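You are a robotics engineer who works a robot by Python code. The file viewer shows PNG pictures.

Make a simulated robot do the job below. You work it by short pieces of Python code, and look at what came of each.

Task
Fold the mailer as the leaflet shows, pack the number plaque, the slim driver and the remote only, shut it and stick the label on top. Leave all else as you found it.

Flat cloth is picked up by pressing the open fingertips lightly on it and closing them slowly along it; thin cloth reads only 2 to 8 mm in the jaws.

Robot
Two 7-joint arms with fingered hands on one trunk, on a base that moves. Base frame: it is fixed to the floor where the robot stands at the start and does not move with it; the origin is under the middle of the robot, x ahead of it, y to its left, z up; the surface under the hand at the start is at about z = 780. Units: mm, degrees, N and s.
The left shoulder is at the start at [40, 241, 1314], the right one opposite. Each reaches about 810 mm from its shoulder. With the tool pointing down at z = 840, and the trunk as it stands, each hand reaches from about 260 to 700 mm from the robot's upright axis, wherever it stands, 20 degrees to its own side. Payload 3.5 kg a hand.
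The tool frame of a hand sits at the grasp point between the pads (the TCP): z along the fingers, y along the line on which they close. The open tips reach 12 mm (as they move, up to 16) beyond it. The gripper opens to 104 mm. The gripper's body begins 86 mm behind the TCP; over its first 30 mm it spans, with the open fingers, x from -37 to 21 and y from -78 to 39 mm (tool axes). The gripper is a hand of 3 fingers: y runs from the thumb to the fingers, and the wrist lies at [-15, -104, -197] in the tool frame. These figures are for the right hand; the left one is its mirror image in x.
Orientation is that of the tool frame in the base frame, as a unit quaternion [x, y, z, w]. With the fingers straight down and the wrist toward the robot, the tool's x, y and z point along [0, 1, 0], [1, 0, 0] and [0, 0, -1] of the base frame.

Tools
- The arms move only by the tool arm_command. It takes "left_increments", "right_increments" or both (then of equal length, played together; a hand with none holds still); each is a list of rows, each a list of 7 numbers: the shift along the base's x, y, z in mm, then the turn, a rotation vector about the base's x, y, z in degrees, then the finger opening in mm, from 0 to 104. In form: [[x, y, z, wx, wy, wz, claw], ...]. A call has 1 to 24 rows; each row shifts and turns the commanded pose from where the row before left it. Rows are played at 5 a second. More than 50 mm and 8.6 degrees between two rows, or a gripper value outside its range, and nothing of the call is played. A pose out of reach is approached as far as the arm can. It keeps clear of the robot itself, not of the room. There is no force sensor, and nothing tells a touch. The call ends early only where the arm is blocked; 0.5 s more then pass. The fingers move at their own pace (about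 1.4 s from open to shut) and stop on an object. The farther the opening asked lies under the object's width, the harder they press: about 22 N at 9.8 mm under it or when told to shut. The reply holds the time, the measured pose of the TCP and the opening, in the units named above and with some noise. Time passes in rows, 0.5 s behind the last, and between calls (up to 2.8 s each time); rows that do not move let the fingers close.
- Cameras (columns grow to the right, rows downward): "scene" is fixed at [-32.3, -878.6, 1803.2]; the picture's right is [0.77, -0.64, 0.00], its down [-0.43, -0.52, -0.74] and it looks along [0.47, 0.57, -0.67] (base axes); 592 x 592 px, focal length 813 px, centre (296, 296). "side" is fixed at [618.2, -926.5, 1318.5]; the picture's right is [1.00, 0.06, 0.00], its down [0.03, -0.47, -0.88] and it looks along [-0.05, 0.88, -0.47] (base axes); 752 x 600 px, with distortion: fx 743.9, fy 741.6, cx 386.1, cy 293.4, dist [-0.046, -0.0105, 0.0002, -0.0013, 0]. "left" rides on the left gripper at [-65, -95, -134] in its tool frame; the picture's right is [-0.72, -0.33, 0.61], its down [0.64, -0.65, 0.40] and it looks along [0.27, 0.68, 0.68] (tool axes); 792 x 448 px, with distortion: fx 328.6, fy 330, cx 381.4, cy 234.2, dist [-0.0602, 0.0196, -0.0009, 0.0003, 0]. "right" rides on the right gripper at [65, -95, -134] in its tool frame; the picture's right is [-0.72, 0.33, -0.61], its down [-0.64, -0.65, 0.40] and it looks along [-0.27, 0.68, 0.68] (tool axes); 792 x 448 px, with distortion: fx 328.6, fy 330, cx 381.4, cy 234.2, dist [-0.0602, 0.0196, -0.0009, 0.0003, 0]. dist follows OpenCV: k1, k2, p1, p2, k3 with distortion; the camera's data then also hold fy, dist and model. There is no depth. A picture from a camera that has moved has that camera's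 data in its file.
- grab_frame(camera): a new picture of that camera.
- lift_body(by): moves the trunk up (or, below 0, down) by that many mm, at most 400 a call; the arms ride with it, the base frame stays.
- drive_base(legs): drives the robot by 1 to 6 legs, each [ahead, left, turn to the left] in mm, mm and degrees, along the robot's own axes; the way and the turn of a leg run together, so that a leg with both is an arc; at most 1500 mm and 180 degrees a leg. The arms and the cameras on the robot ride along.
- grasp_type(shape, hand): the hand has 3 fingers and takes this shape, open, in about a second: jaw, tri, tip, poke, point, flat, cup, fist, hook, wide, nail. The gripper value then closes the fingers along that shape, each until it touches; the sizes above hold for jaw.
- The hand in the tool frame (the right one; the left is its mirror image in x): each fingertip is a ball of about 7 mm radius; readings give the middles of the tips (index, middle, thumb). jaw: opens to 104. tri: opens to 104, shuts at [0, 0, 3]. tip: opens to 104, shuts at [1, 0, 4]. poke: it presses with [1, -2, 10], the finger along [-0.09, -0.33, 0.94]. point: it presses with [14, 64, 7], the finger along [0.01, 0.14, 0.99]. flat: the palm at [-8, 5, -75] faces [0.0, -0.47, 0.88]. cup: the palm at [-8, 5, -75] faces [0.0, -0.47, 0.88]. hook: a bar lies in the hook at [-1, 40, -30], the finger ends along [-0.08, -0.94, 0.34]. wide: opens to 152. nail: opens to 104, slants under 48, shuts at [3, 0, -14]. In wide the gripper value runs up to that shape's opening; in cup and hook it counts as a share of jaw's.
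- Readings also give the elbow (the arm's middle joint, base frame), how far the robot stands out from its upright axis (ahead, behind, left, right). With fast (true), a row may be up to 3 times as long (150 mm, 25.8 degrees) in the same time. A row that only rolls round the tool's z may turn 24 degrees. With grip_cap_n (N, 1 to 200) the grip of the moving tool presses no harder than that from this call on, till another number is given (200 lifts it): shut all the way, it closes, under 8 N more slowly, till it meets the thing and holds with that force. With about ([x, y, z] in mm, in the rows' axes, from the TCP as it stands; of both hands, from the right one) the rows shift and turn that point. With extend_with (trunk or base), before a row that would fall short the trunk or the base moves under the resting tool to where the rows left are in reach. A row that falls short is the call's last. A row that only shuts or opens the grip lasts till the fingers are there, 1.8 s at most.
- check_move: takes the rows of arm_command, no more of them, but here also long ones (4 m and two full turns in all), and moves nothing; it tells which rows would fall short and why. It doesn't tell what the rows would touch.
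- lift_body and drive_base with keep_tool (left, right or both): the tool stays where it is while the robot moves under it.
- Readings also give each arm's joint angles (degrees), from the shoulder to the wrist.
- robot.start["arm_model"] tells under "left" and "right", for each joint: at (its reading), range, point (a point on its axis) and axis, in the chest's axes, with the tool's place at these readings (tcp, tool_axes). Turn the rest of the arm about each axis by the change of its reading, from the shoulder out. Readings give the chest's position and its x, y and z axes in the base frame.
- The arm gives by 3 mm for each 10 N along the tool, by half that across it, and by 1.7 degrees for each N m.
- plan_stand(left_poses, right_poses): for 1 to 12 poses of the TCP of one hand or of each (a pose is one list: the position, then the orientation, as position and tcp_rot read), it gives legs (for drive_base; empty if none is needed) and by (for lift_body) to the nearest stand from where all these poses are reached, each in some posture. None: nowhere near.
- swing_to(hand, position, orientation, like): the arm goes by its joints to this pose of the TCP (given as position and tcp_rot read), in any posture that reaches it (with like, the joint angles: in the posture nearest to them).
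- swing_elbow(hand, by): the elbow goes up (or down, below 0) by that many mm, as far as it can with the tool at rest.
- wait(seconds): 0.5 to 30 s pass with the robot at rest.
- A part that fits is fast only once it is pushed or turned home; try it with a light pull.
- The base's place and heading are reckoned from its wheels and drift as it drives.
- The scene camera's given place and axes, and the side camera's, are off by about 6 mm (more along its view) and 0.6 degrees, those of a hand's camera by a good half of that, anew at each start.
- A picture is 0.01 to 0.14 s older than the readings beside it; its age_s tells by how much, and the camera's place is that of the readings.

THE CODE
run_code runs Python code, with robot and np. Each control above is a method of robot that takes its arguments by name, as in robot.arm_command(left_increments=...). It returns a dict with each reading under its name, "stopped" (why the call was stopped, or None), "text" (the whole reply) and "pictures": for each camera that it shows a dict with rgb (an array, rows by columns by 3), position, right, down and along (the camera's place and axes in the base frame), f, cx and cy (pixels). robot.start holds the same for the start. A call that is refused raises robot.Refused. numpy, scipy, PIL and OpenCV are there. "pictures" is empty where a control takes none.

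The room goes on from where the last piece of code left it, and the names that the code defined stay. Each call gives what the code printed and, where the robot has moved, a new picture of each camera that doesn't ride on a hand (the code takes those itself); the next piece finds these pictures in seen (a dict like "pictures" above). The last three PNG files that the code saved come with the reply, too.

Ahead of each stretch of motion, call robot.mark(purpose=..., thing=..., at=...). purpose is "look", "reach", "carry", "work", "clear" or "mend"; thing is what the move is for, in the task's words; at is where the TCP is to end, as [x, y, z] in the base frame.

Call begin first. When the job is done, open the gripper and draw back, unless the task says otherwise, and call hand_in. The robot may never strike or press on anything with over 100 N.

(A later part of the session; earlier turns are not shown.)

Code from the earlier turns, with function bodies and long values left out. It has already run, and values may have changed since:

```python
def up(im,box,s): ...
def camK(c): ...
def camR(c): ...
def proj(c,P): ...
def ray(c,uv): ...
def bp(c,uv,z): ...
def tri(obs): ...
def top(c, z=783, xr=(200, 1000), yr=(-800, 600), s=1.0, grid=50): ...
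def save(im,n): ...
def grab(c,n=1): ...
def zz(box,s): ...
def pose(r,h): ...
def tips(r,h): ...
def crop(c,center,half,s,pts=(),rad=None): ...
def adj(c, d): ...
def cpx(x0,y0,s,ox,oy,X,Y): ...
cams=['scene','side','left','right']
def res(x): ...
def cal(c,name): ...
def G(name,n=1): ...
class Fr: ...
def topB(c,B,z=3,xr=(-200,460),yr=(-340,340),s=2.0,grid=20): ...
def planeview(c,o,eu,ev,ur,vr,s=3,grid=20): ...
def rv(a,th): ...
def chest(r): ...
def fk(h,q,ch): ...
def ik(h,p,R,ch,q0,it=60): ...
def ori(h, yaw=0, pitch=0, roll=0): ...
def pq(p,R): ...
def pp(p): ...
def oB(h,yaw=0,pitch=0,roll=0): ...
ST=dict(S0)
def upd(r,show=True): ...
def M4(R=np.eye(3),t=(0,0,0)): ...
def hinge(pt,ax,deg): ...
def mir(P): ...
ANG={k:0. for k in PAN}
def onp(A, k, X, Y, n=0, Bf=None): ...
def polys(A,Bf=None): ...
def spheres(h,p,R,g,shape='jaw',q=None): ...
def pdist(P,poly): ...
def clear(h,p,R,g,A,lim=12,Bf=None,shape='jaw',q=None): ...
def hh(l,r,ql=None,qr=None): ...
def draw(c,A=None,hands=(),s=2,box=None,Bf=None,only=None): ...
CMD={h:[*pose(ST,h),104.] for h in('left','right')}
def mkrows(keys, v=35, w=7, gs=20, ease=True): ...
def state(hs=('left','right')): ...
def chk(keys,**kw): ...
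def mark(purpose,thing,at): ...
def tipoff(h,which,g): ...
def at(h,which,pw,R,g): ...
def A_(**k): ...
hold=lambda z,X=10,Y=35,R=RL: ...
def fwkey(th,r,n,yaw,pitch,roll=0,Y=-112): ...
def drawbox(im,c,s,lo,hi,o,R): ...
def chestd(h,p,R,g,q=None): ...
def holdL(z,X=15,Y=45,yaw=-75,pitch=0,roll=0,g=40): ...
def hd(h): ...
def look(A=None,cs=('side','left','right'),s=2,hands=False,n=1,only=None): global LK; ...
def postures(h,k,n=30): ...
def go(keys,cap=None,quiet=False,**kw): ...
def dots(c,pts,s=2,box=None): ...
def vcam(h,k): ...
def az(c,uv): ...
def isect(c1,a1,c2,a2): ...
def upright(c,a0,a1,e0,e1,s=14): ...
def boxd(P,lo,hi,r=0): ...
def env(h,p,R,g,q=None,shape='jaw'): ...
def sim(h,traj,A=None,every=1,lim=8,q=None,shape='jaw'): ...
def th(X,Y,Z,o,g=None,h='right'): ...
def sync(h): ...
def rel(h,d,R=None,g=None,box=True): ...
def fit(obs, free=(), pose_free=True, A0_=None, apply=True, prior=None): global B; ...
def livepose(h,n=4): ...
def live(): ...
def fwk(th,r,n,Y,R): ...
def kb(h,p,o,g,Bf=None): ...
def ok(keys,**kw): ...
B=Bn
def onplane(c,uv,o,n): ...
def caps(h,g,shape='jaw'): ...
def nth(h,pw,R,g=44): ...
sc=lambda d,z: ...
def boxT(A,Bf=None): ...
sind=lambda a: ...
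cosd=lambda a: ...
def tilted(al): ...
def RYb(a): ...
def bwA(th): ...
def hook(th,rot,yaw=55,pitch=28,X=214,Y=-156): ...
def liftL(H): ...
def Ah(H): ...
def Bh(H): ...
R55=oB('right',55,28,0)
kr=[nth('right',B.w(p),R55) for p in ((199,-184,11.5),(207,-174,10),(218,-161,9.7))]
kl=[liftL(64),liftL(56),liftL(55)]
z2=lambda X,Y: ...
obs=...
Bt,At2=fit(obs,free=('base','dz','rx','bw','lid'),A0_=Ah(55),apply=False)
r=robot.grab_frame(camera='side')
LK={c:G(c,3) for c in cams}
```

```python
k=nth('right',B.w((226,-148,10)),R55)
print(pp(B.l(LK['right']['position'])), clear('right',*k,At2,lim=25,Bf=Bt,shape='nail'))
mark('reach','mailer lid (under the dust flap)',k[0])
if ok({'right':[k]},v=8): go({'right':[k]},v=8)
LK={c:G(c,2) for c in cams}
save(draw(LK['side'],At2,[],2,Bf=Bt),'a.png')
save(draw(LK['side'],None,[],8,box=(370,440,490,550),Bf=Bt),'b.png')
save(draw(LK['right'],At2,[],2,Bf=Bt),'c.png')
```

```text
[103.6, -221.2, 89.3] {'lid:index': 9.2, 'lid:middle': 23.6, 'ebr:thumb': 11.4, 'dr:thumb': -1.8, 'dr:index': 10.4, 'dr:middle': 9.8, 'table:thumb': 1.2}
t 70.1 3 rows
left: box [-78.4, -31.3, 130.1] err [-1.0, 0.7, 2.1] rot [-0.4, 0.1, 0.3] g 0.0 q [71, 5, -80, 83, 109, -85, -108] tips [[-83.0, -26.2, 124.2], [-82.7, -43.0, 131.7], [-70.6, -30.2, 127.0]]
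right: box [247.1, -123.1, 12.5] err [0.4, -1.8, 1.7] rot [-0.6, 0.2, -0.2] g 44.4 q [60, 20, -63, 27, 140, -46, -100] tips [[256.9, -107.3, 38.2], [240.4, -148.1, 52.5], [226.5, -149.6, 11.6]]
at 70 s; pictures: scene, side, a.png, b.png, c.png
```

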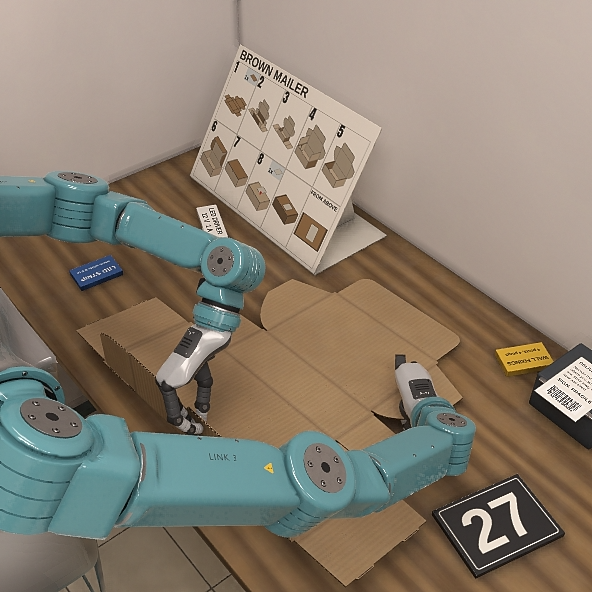

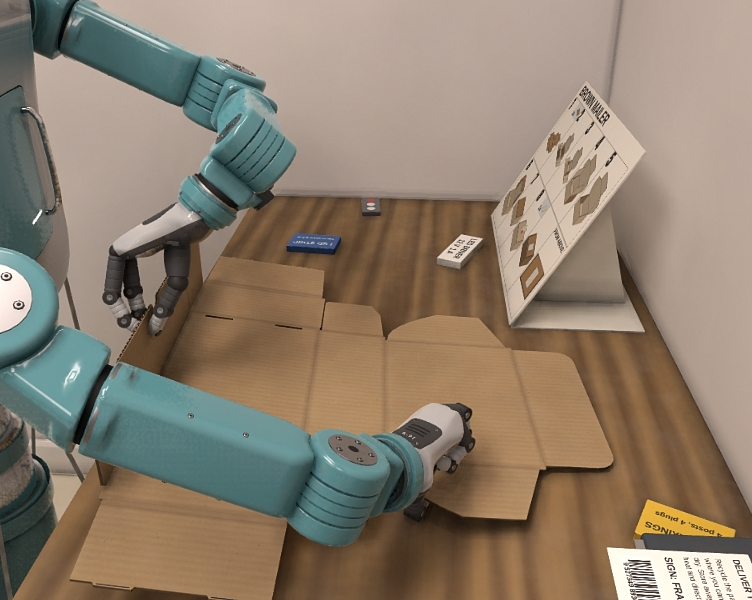

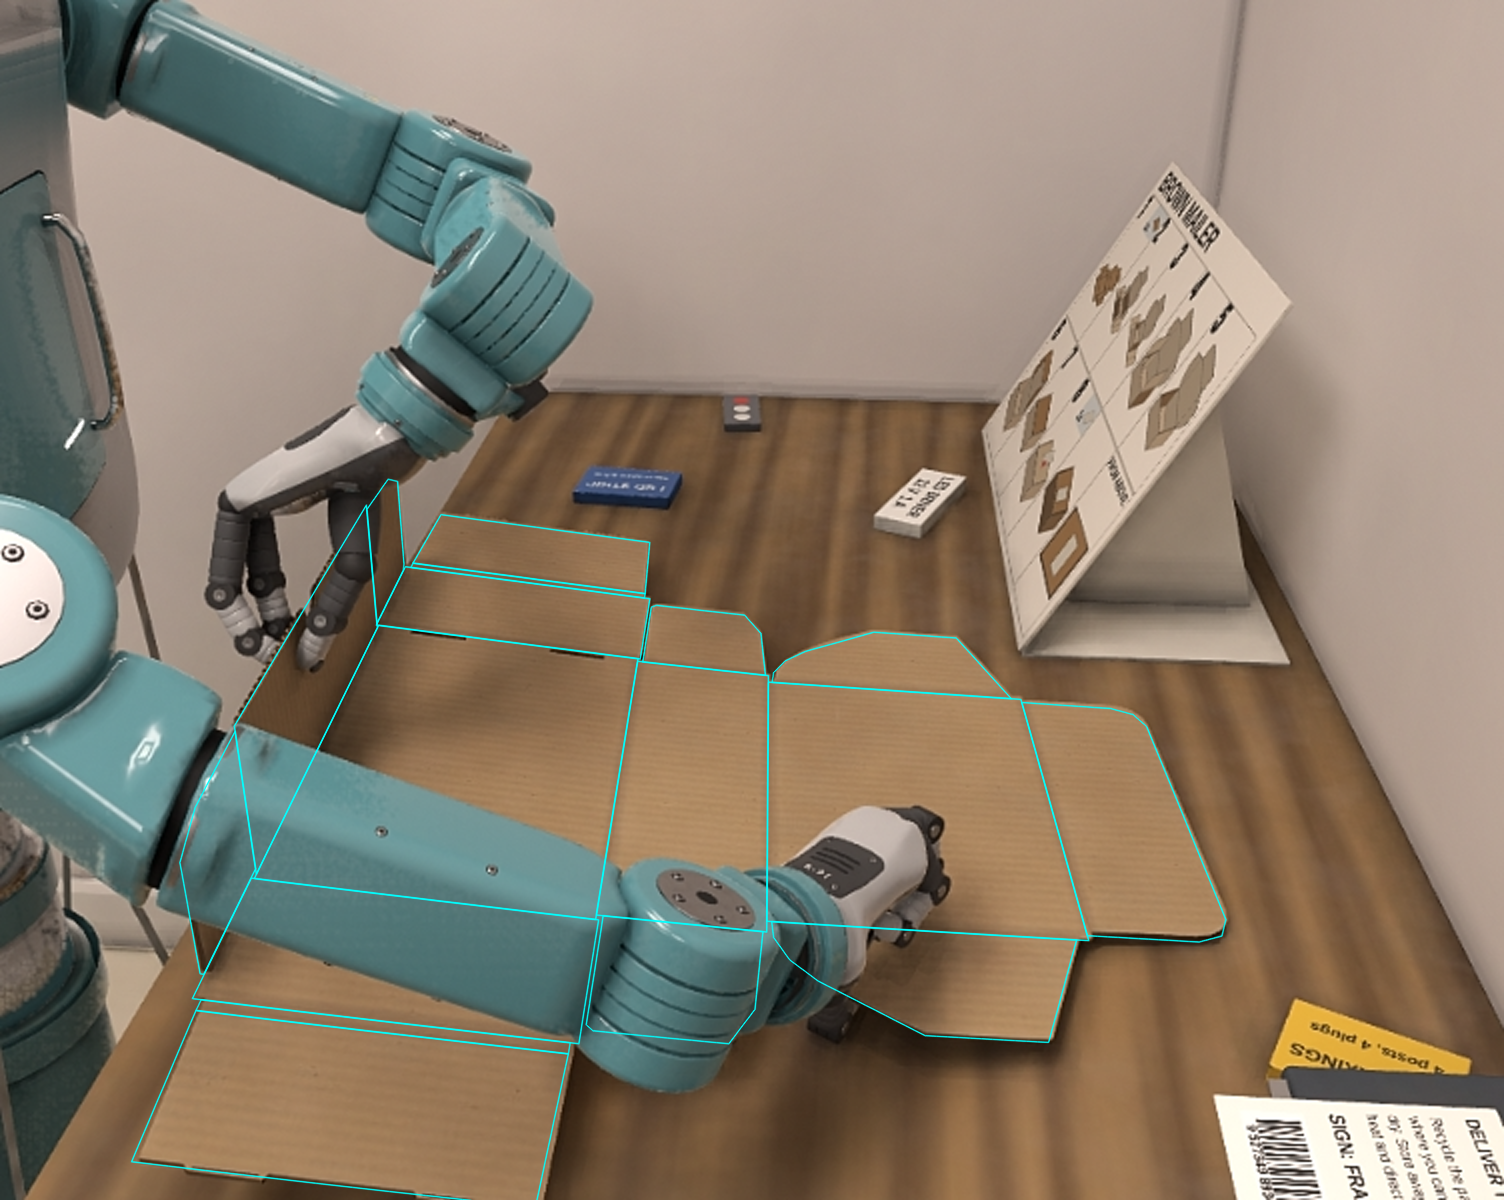

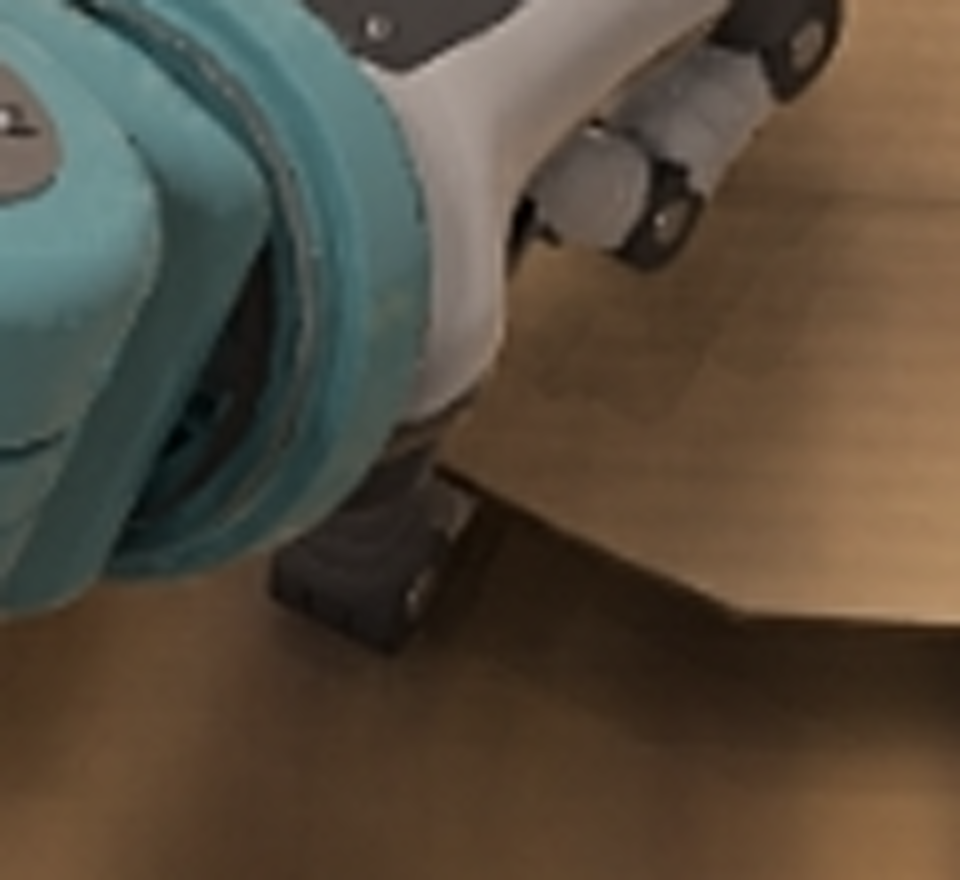

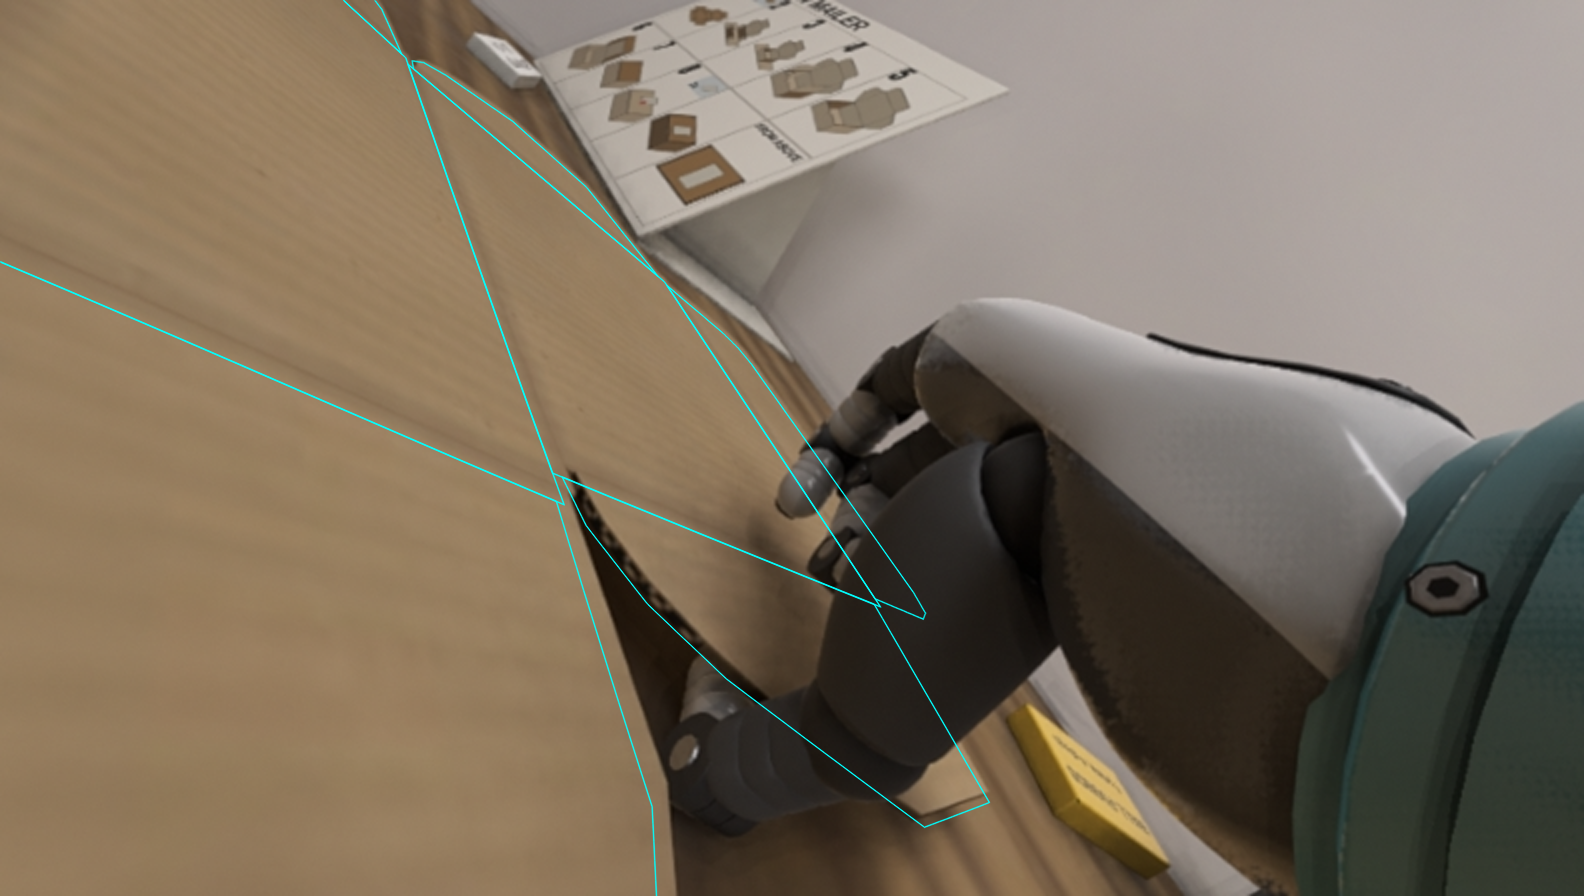

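```python
B0=B
L0=liftL(0); L0=(L0[0]+B.R@[4,0,0],L0[1],0)
L25=liftL(25); L25=(L25[0]+B.R@[3,0,0],L25[1],0)
Bn=Fr(401.2,-216.5,3.0)
print(pp(B.l(L0[0])))
B=Bn
ANG.update(bw=8,dr=2)
kl2=[(L0[0],L0[1],34),(L0[0]+[0,0,28],L0[1],44),kb('left',(-50,-33,128),(-150,-3,12),70),kb('left',(5,-38,85),(-108,0,3),100),holdL(25,30,-40,-90,0,0,104),holdL(4,30,-40,-90,0,0,104)]
sv=list(CMD['left']); CMD['left']=list(L0)
rows,traj=mkrows({'left':kl2}); CMD['left']=sv
q=sim('left',traj['left'],A_(bw=8))
```

```text
[-90.0, -32.0, 73.0]
1 [-96.4, -28.2, 73.0] [68, 7, -87, 91, 95, -76, -106] 0 {} {'fw:thumb': 2.0, 'fw:index': 7.0, 'fw:middle': 6.9}
2 [-96.4, -28.2, 73.0] [68, 7, -86, 91, 95, -77, -106] 0 {} {}
3 [-96.4, -28.2, 97.0] [70, 7, -85, 93, 97, -78, -104] 0 {} {}
4 [-94.1, -28.5, 109.2] [71, 7, -84, 94, 98, -78, -101] 0 {} {}
5 [-86.5, -29.3, 117.1] [72, 8, -84, 94, 98, -77, -96] 0 {} {}
6 [-75.5, -30.4, 122.8] [73, 8, -83, 93, 98, -76, -89] 0 {} {}
7 [-63.5, -31.7, 126.4] [74, 8, -82, 93, 97, -74, -82] 0 {} {}
8 [-52.6, -32.7, 127.9] [74, 9, -82, 92, 96, -73, -76] 0 {} {}
9 [-43.9, -33.6, 127.3] [74, 9, -81, 91, 94, -71, -71] 0 {} {}
10 [-35.7, -34.4, 124.3] [73, 9, -81, 90, 93, -70, -66] 0 {} {}
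11 [-27.6, -35.1, 119.2] [72, 10, -80, 89, 91, -68, -61] 0 {} {}
12 [-19.7, -35.8, 112.4] [71, 10, -80, 89, 89, -66, -55] 0 {} {}
13 [-11.7, -36.6, 104.2] [70, 10, -79, 88, 86, -65, -50] 0 {} {}
14 [-3.6, -37.3, 95.1] [68, 10, -79, 87, 83, -63, -45] 0 {} {}
15 [4.6, -38.0, 85.4] [67, 10, -78, 86, 80, -61, -40] 0 {} {}
16 [15.0, -38.8, 73.2] [65, 10, -78, 84, 76, -59, -34] 0 {} {}
17 [25.6, -39.7, 56.1] [63, 10, -78, 82, 72, -56, -27] 0 {} {}
18 [30.0, -40.0, 34.4] [61, 9, -77, 79, 69, -54, -26] 0 {} {}
19 [30.0, -40.0, 15.0] [59, 8, -77, 76, 69, -53, -29] 0 {} {'base:thumb': 1.7, 'base:index': 1.7, 'base:middle': 0.7, 'table:thumb': 4.7, 'table:index': 4.7, 'table:middle': 3.7}
at 70 s; pictures: none, as the robot has not moved
```

```python
mark('carry','mailer blank',L0[0])
kl=[L25,L0]
if ok({'left':kl},v=16): 
    go({'left':kl},v=16,quiet=True)
    mark('reach','mailer base (hold it down)',kl2[-1][0])
    if ok({'left':kl2}): go({'left':kl2})
look(A_(bw=8))
```

```text
t 77.8 19 rows
left: box [29.5, -39.8, 16.5] err [-0.6, 0.2, 1.5] rot [-0.2, -0.3, 0.3] g 99.0 q [64, 9, -85, 77, 73, -47, -26] tips [[23.3, -98.4, 14.3], [41.0, -99.1, 13.0], [29.3, 19.0, 14.9]]
right: box [238.4, -131.9, 12.0] err [1.5, -2.8, 1.2] rot [-0.7, 0.3, -0.2] g 43.1 q [60, 20, -63, 26, 140, -47, -101] tips [[248.8, -116.4, 37.7], [231.0, -156.6, 52.1], [217.8, -157.5, 10.7]]
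at 78 s; pictures: scene, side, a.png, b.png, c.png
```

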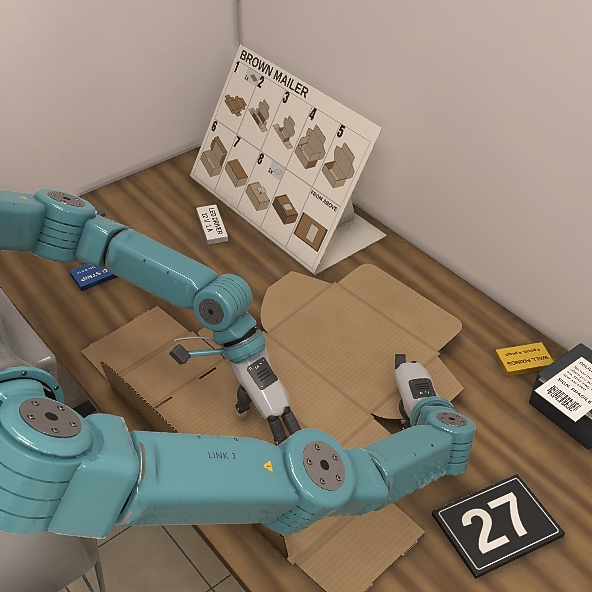

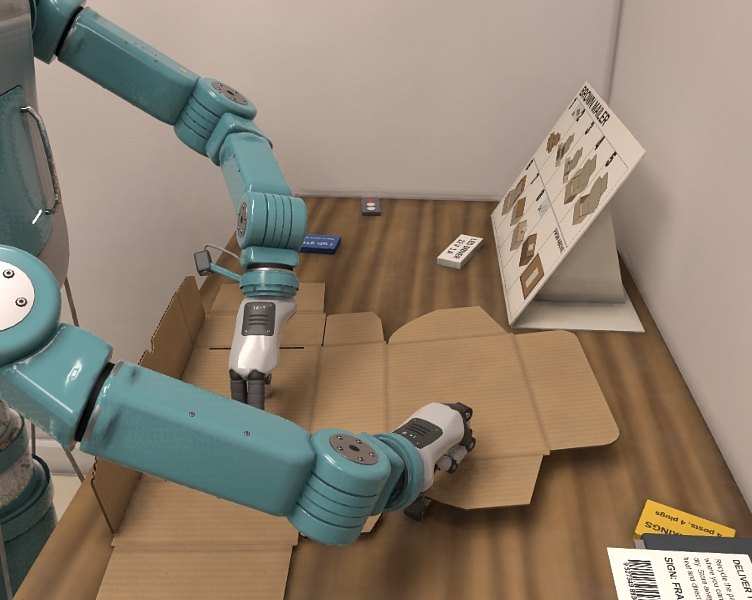

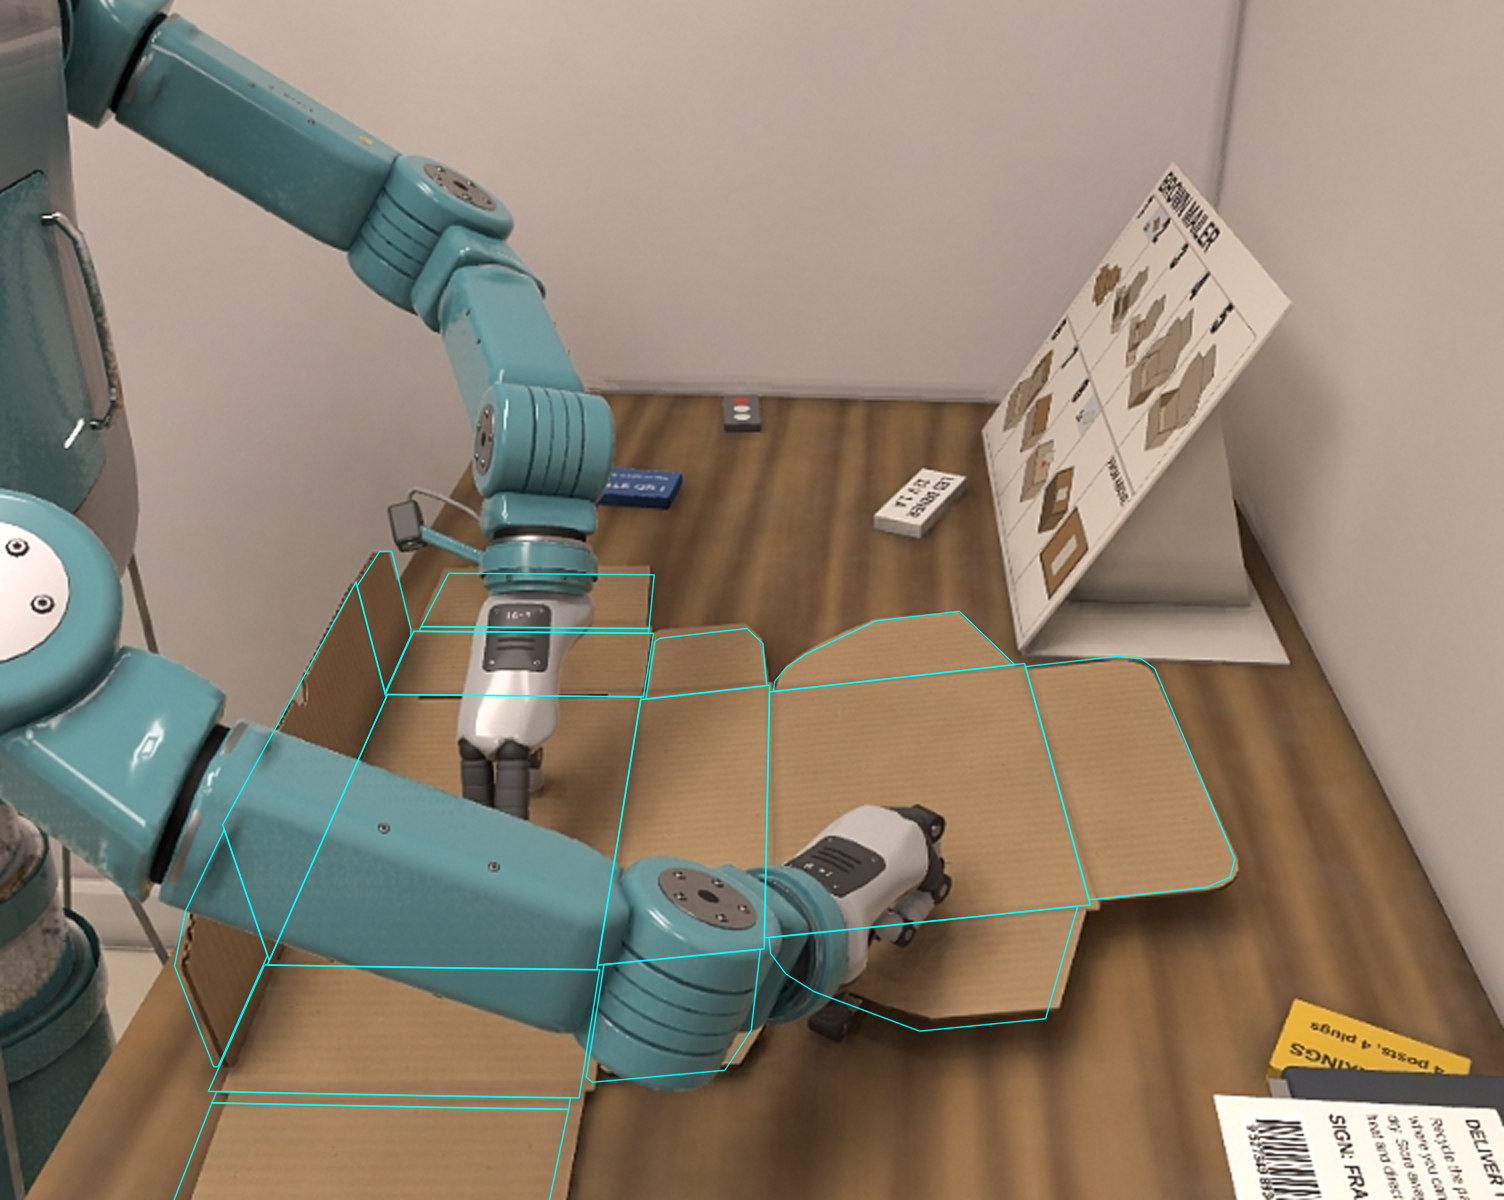

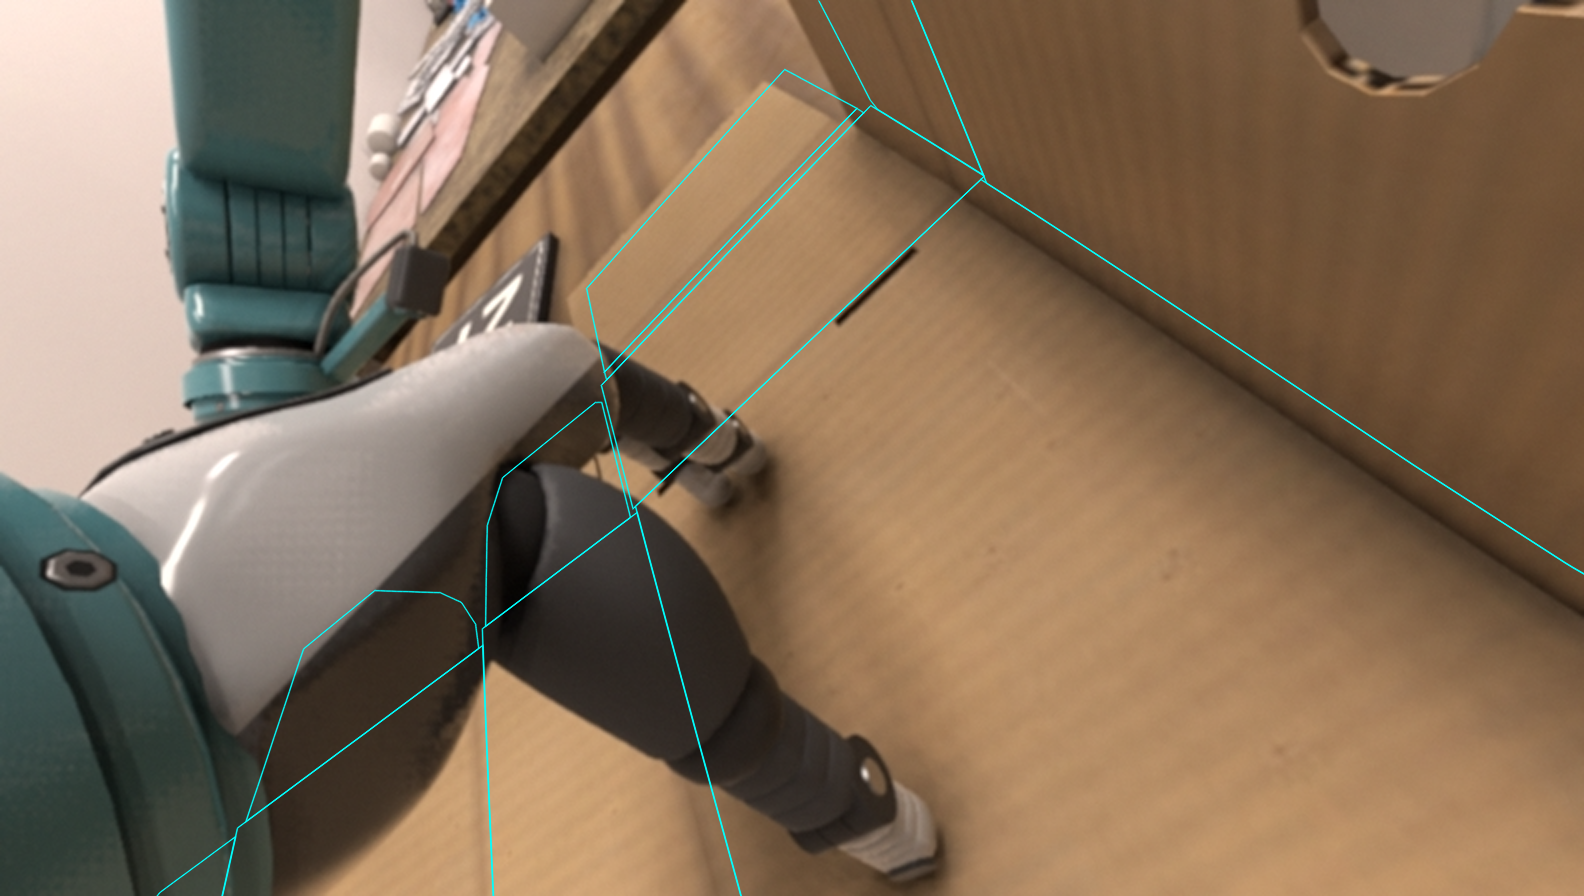

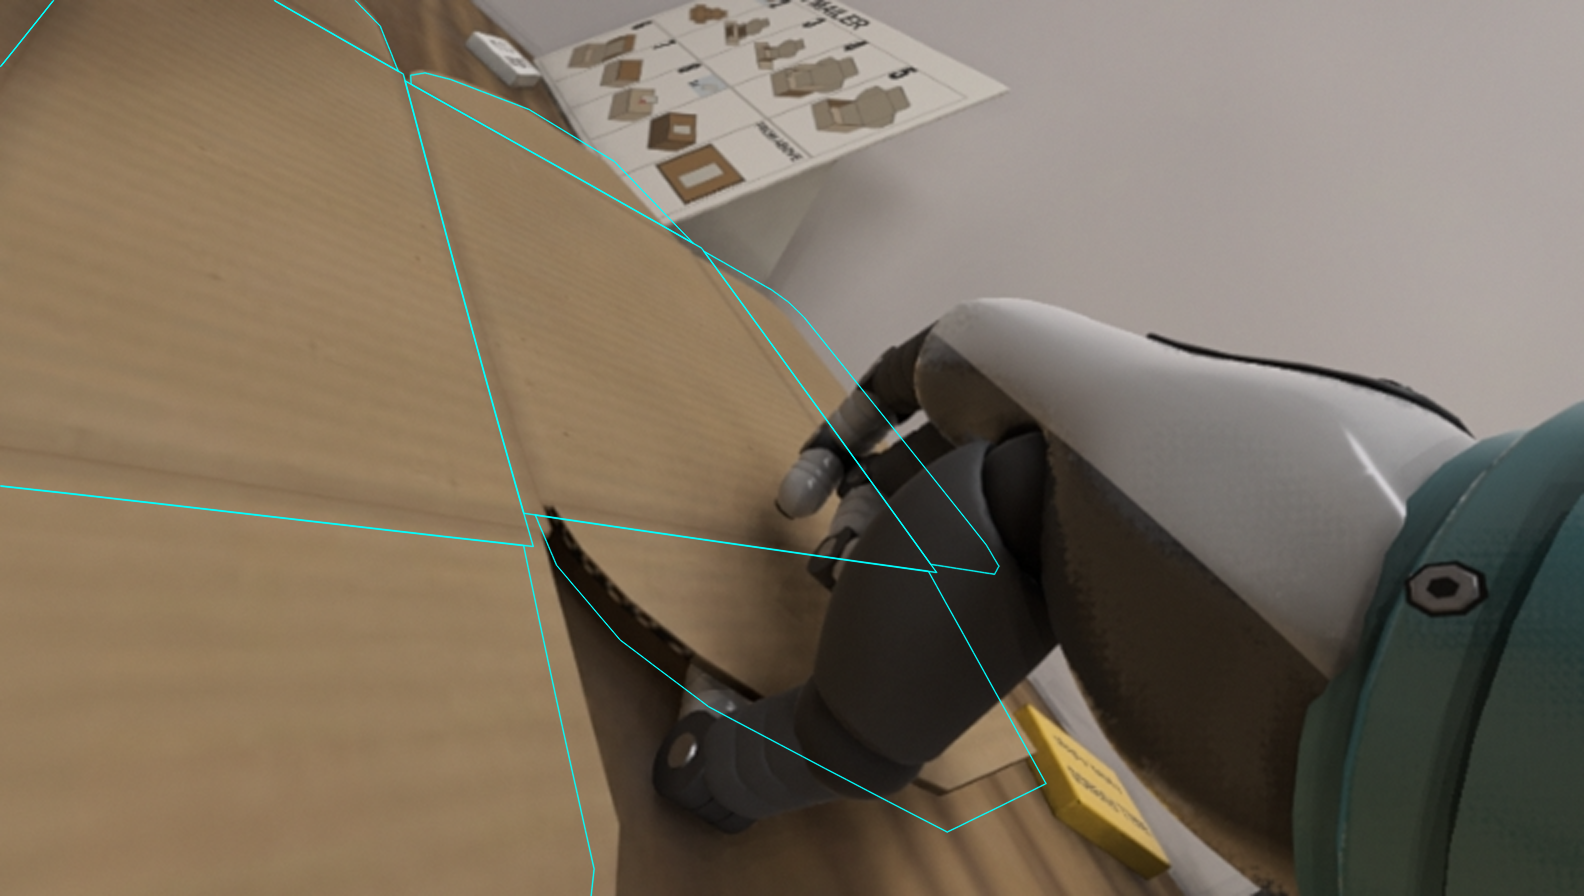

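```python
obs=[('side','dl',250,202,1.5,z2(875,619)),('side','dl',309.5,202,1.5,z2(960,611)),('side','dr',250,-202,1.5,z2(930,1015)),('side','dr',309.5,-202,1.5,z2(1059,1007)),
('side','il',81,314.5,1.5,z2(649,567)),('side','sr',88,-221.5,1.5,z2(592,1090)),
('left','base',-64,-127.4,1.5,z2(915,250)),('left','base',-28,-127.4,1.5,z2(838,323)),('left','ir',-81,-314.5,1.5,z2(765,82)),('left','ir',81,-314.5,1.5,z2(568,297)),
('right','lid',176,-122,1.5,z2(550,508)),('right','dr',250,-202,1.5,z2(940,790)),('right','dr',309.5,-202,1.5,z2(1035,750)),('right','ebr',169,-188,1.5,z2(619,825))]
fit(obs,free=('bw','lid','dr'))
state()
T=boxT(ANG)['dr']; tp=tips(ST,'right') if True else None
print('thumb on flat blank',pp((np.array(tp[2])-T[:3,3])@T[:3,:3]))
KH=[(20,14,57,28),(35,28,60,28),(50,38,63,28),(62,46,66,28),(72,52,68,28)]
kr=[hook(*k,X=213,Y=-157) for k in KH]
rows,traj=mkrows({'right':kr},v=16,w=6)
q=ST['right_joint angles']; HL=holdL(-4,30,-40,-90,0,0,104)
for k,kk in zip(KH,kr):
    q,e=ik('right',kk[0],kk[1],chest(ST),q,it=30)
    print(k,pp(B.l(kk[0])),np.round(q).astype(int).tolist(),round(e),env('right',*kk,q=q,shape='nail'),clear('right',*kk,bwA(k[0]),lim=8,q=q,shape='nail'),hh(HL,kk),clear('left',*HL,bwA(k[0]),lim=25))
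print(len(rows['right']), ok({'right':kr},v=16,w=6))
```

```text
pose [405.2, -214.7, 4.3] {'bw': 5.7, 'lid': 1.4, 'dr': 5.0} res [0.3, 1.5, 3.1, 1.5, 1.9, 3.3, 2.5, 1.6, 1.2, 3.8, 1.6, 2.3, 1.0, 0.7]
left: box [24.4, -42.0, 16.5] err [-0.6, 0.2, 1.5] rot [-0.2, -0.3, 0.3] g 99.0 q [64, 9, -85, 77, 73, -47, -26] tips [[16.9, -100.4, 14.3], [34.6, -101.6, 13.0], [25.6, 16.8, 14.9]]
right: box [231.2, -138.8, 12.0] err [1.5, -2.8, 1.2] rot [-0.7, 0.3, -0.2] g 43.1 q [60, 20, -63, 26, 140, -47, -101] tips [[242.0, -123.5, 37.7], [223.2, -163.4, 52.1], [210.0, -163.9, 10.7]]
thumb on flat blank [210.2, -163.4, -6.2]
(20, 14, 57, 28) [224.5, -130.6, 50.7] [48, 23, -34, 46, 117, -49, -104] 0 {} {'lid:index': 4.9, 'dr:thumb': -3.0, 'dr:index': 6.8, 'dr:middle': 6.4} (101.8, 'middle', 'cam') {'base:thumb': -6.3, 'base:index': -6.3, 'base:middle': -7.3, 'table:thumb': -3.3, 'table:index': -3.3, 'table:middle': -4.3}
(35, 28, 60, 28) [202.5, -129.8, 87.7] [36, 22, -17, 64, 108, -53, -110] 0 {} {'lid:index': 5.1, 'dr:thumb': -2.5, 'dr:index': 7.6, 'dr:middle': 4.8} (104.0, 'middle', 'cam') {'base:thumb': -6.3, 'base:index': -6.3, 'base:middle': -7.3, 'table:thumb': -3.3, 'table:index': -3.3, 'table:middle': -4.3}
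(50, 38, 63, 28) [176.1, -128.9, 112.7] [28, 20, -7, 75, 103, -58, -116] 0 {} {'lid:index': 3.0, 'dr:thumb': -3.1, 'dr:index': 6.7, 'dr:middle': 2.8} (95.0, 'palm', 'palm') {'base:thumb': -6.3, 'base:index': -6.3, 'base:middle': -7.3, 'table:thumb': -3.3, 'table:index': -3.3, 'table:middle': -4.3}
(62, 46, 66, 28) [150.9, -128.1, 127.0] [22, 17, 0, 82, 101, -63, -122] 0 {'stub': (22, 'elbow')} {'lid:index': 1.8, 'dr:thumb': -3.4, 'dr:index': 6.7, 'dr:middle': 1.3} (80.9, 'palm', 'index') {'base:thumb': -6.3, 'base:index': -6.3, 'base:middle': -7.3, 'table:thumb': -3.3, 'table:index': -3.3, 'table:middle': -4.3}
(72, 52, 68, 28) [128.3, -127.6, 134.8] [18, 15, 4, 87, 101, -66, -127] 0 {'stub': (1, 'elbow')} {'lid:index': 0.5, 'dr:thumb': -3.8, 'dr:index': 6.4, 'dr:middle': -0.4} (69.3, 'palm', 'index') {'base:thumb': -6.3, 'base:index': -6.3, 'base:middle': -7.3, 'lid:wrist': 21.2, 'table:thumb': -3.3, 'table:index': -3.3, 'table:middle': -4.3}
12 True
at 78 s; pictures: scene, side
```

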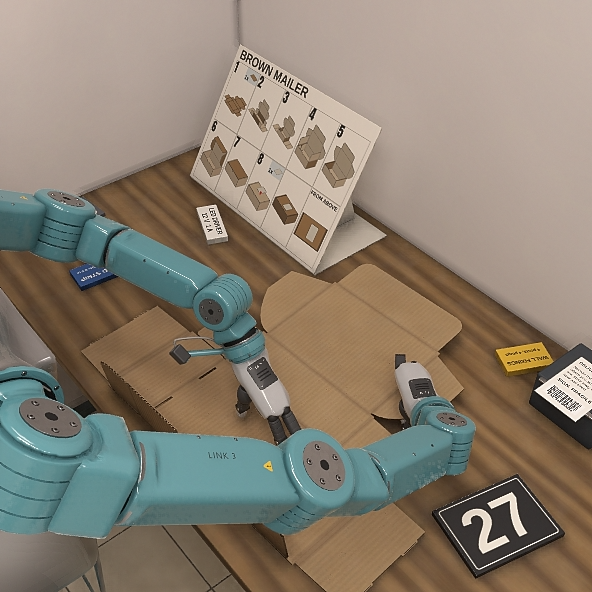

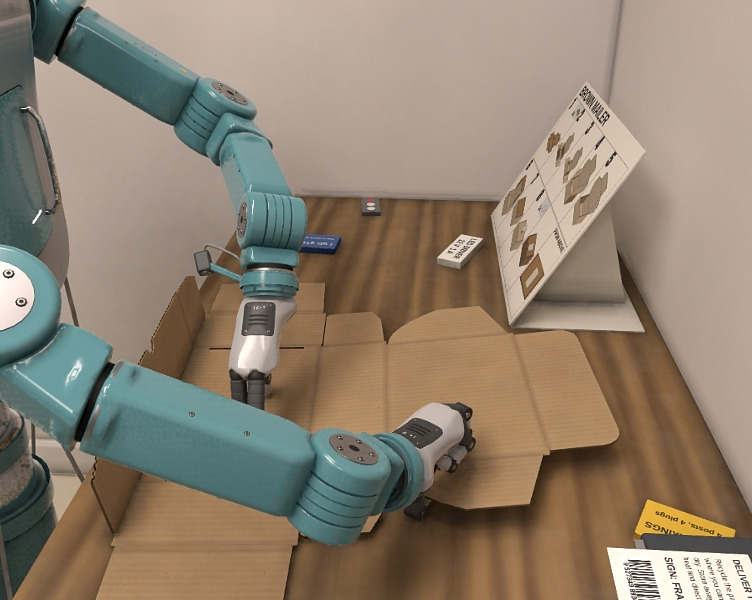

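```python
HL=holdL(-4,27,-42,-90,0,0,104)
mark('work','mailer back wall',hook(50,38,63,28,211,-160.5)[0])
go({'left':[HL]},v=10,quiet=True)
kr=[hook(*k,X=211,Y=-160.5) for k in KH[:3]]
go({'right':kr},v=14,w=6)
print(ST['right_elbow'] if 'right_elbow' in ST else [k for k in ST])
look(bwA(50))
```

```text
t 81.1 10 rows
left: box [26.2, -45.8, 11.2] err [-0.5, -3.8, 4.2] rot [-1.2, -0.6, 0.2] g 94.0 q [63, 10, -85, 76, 72, -46, -25] tips [[19.9, -104.5, 10.1], [37.8, -106.6, 8.4], [26.5, 10.3, 9.0]]
right: box [174.5, -133.2, 110.9] err [0.0, -0.8, -0.3] rot [0.1, -0.0, 0.1] g 44.2 q [35, 38, -37, 74, 139, -41, -130] tips [[164.3, -116.5, 135.9], [147.6, -159.5, 140.2], [162.3, -162.3, 101.0]]
[204.6, -578.1, 1005.8]
at 82 s; pictures: scene, side, a.png, b.png, c.png
```

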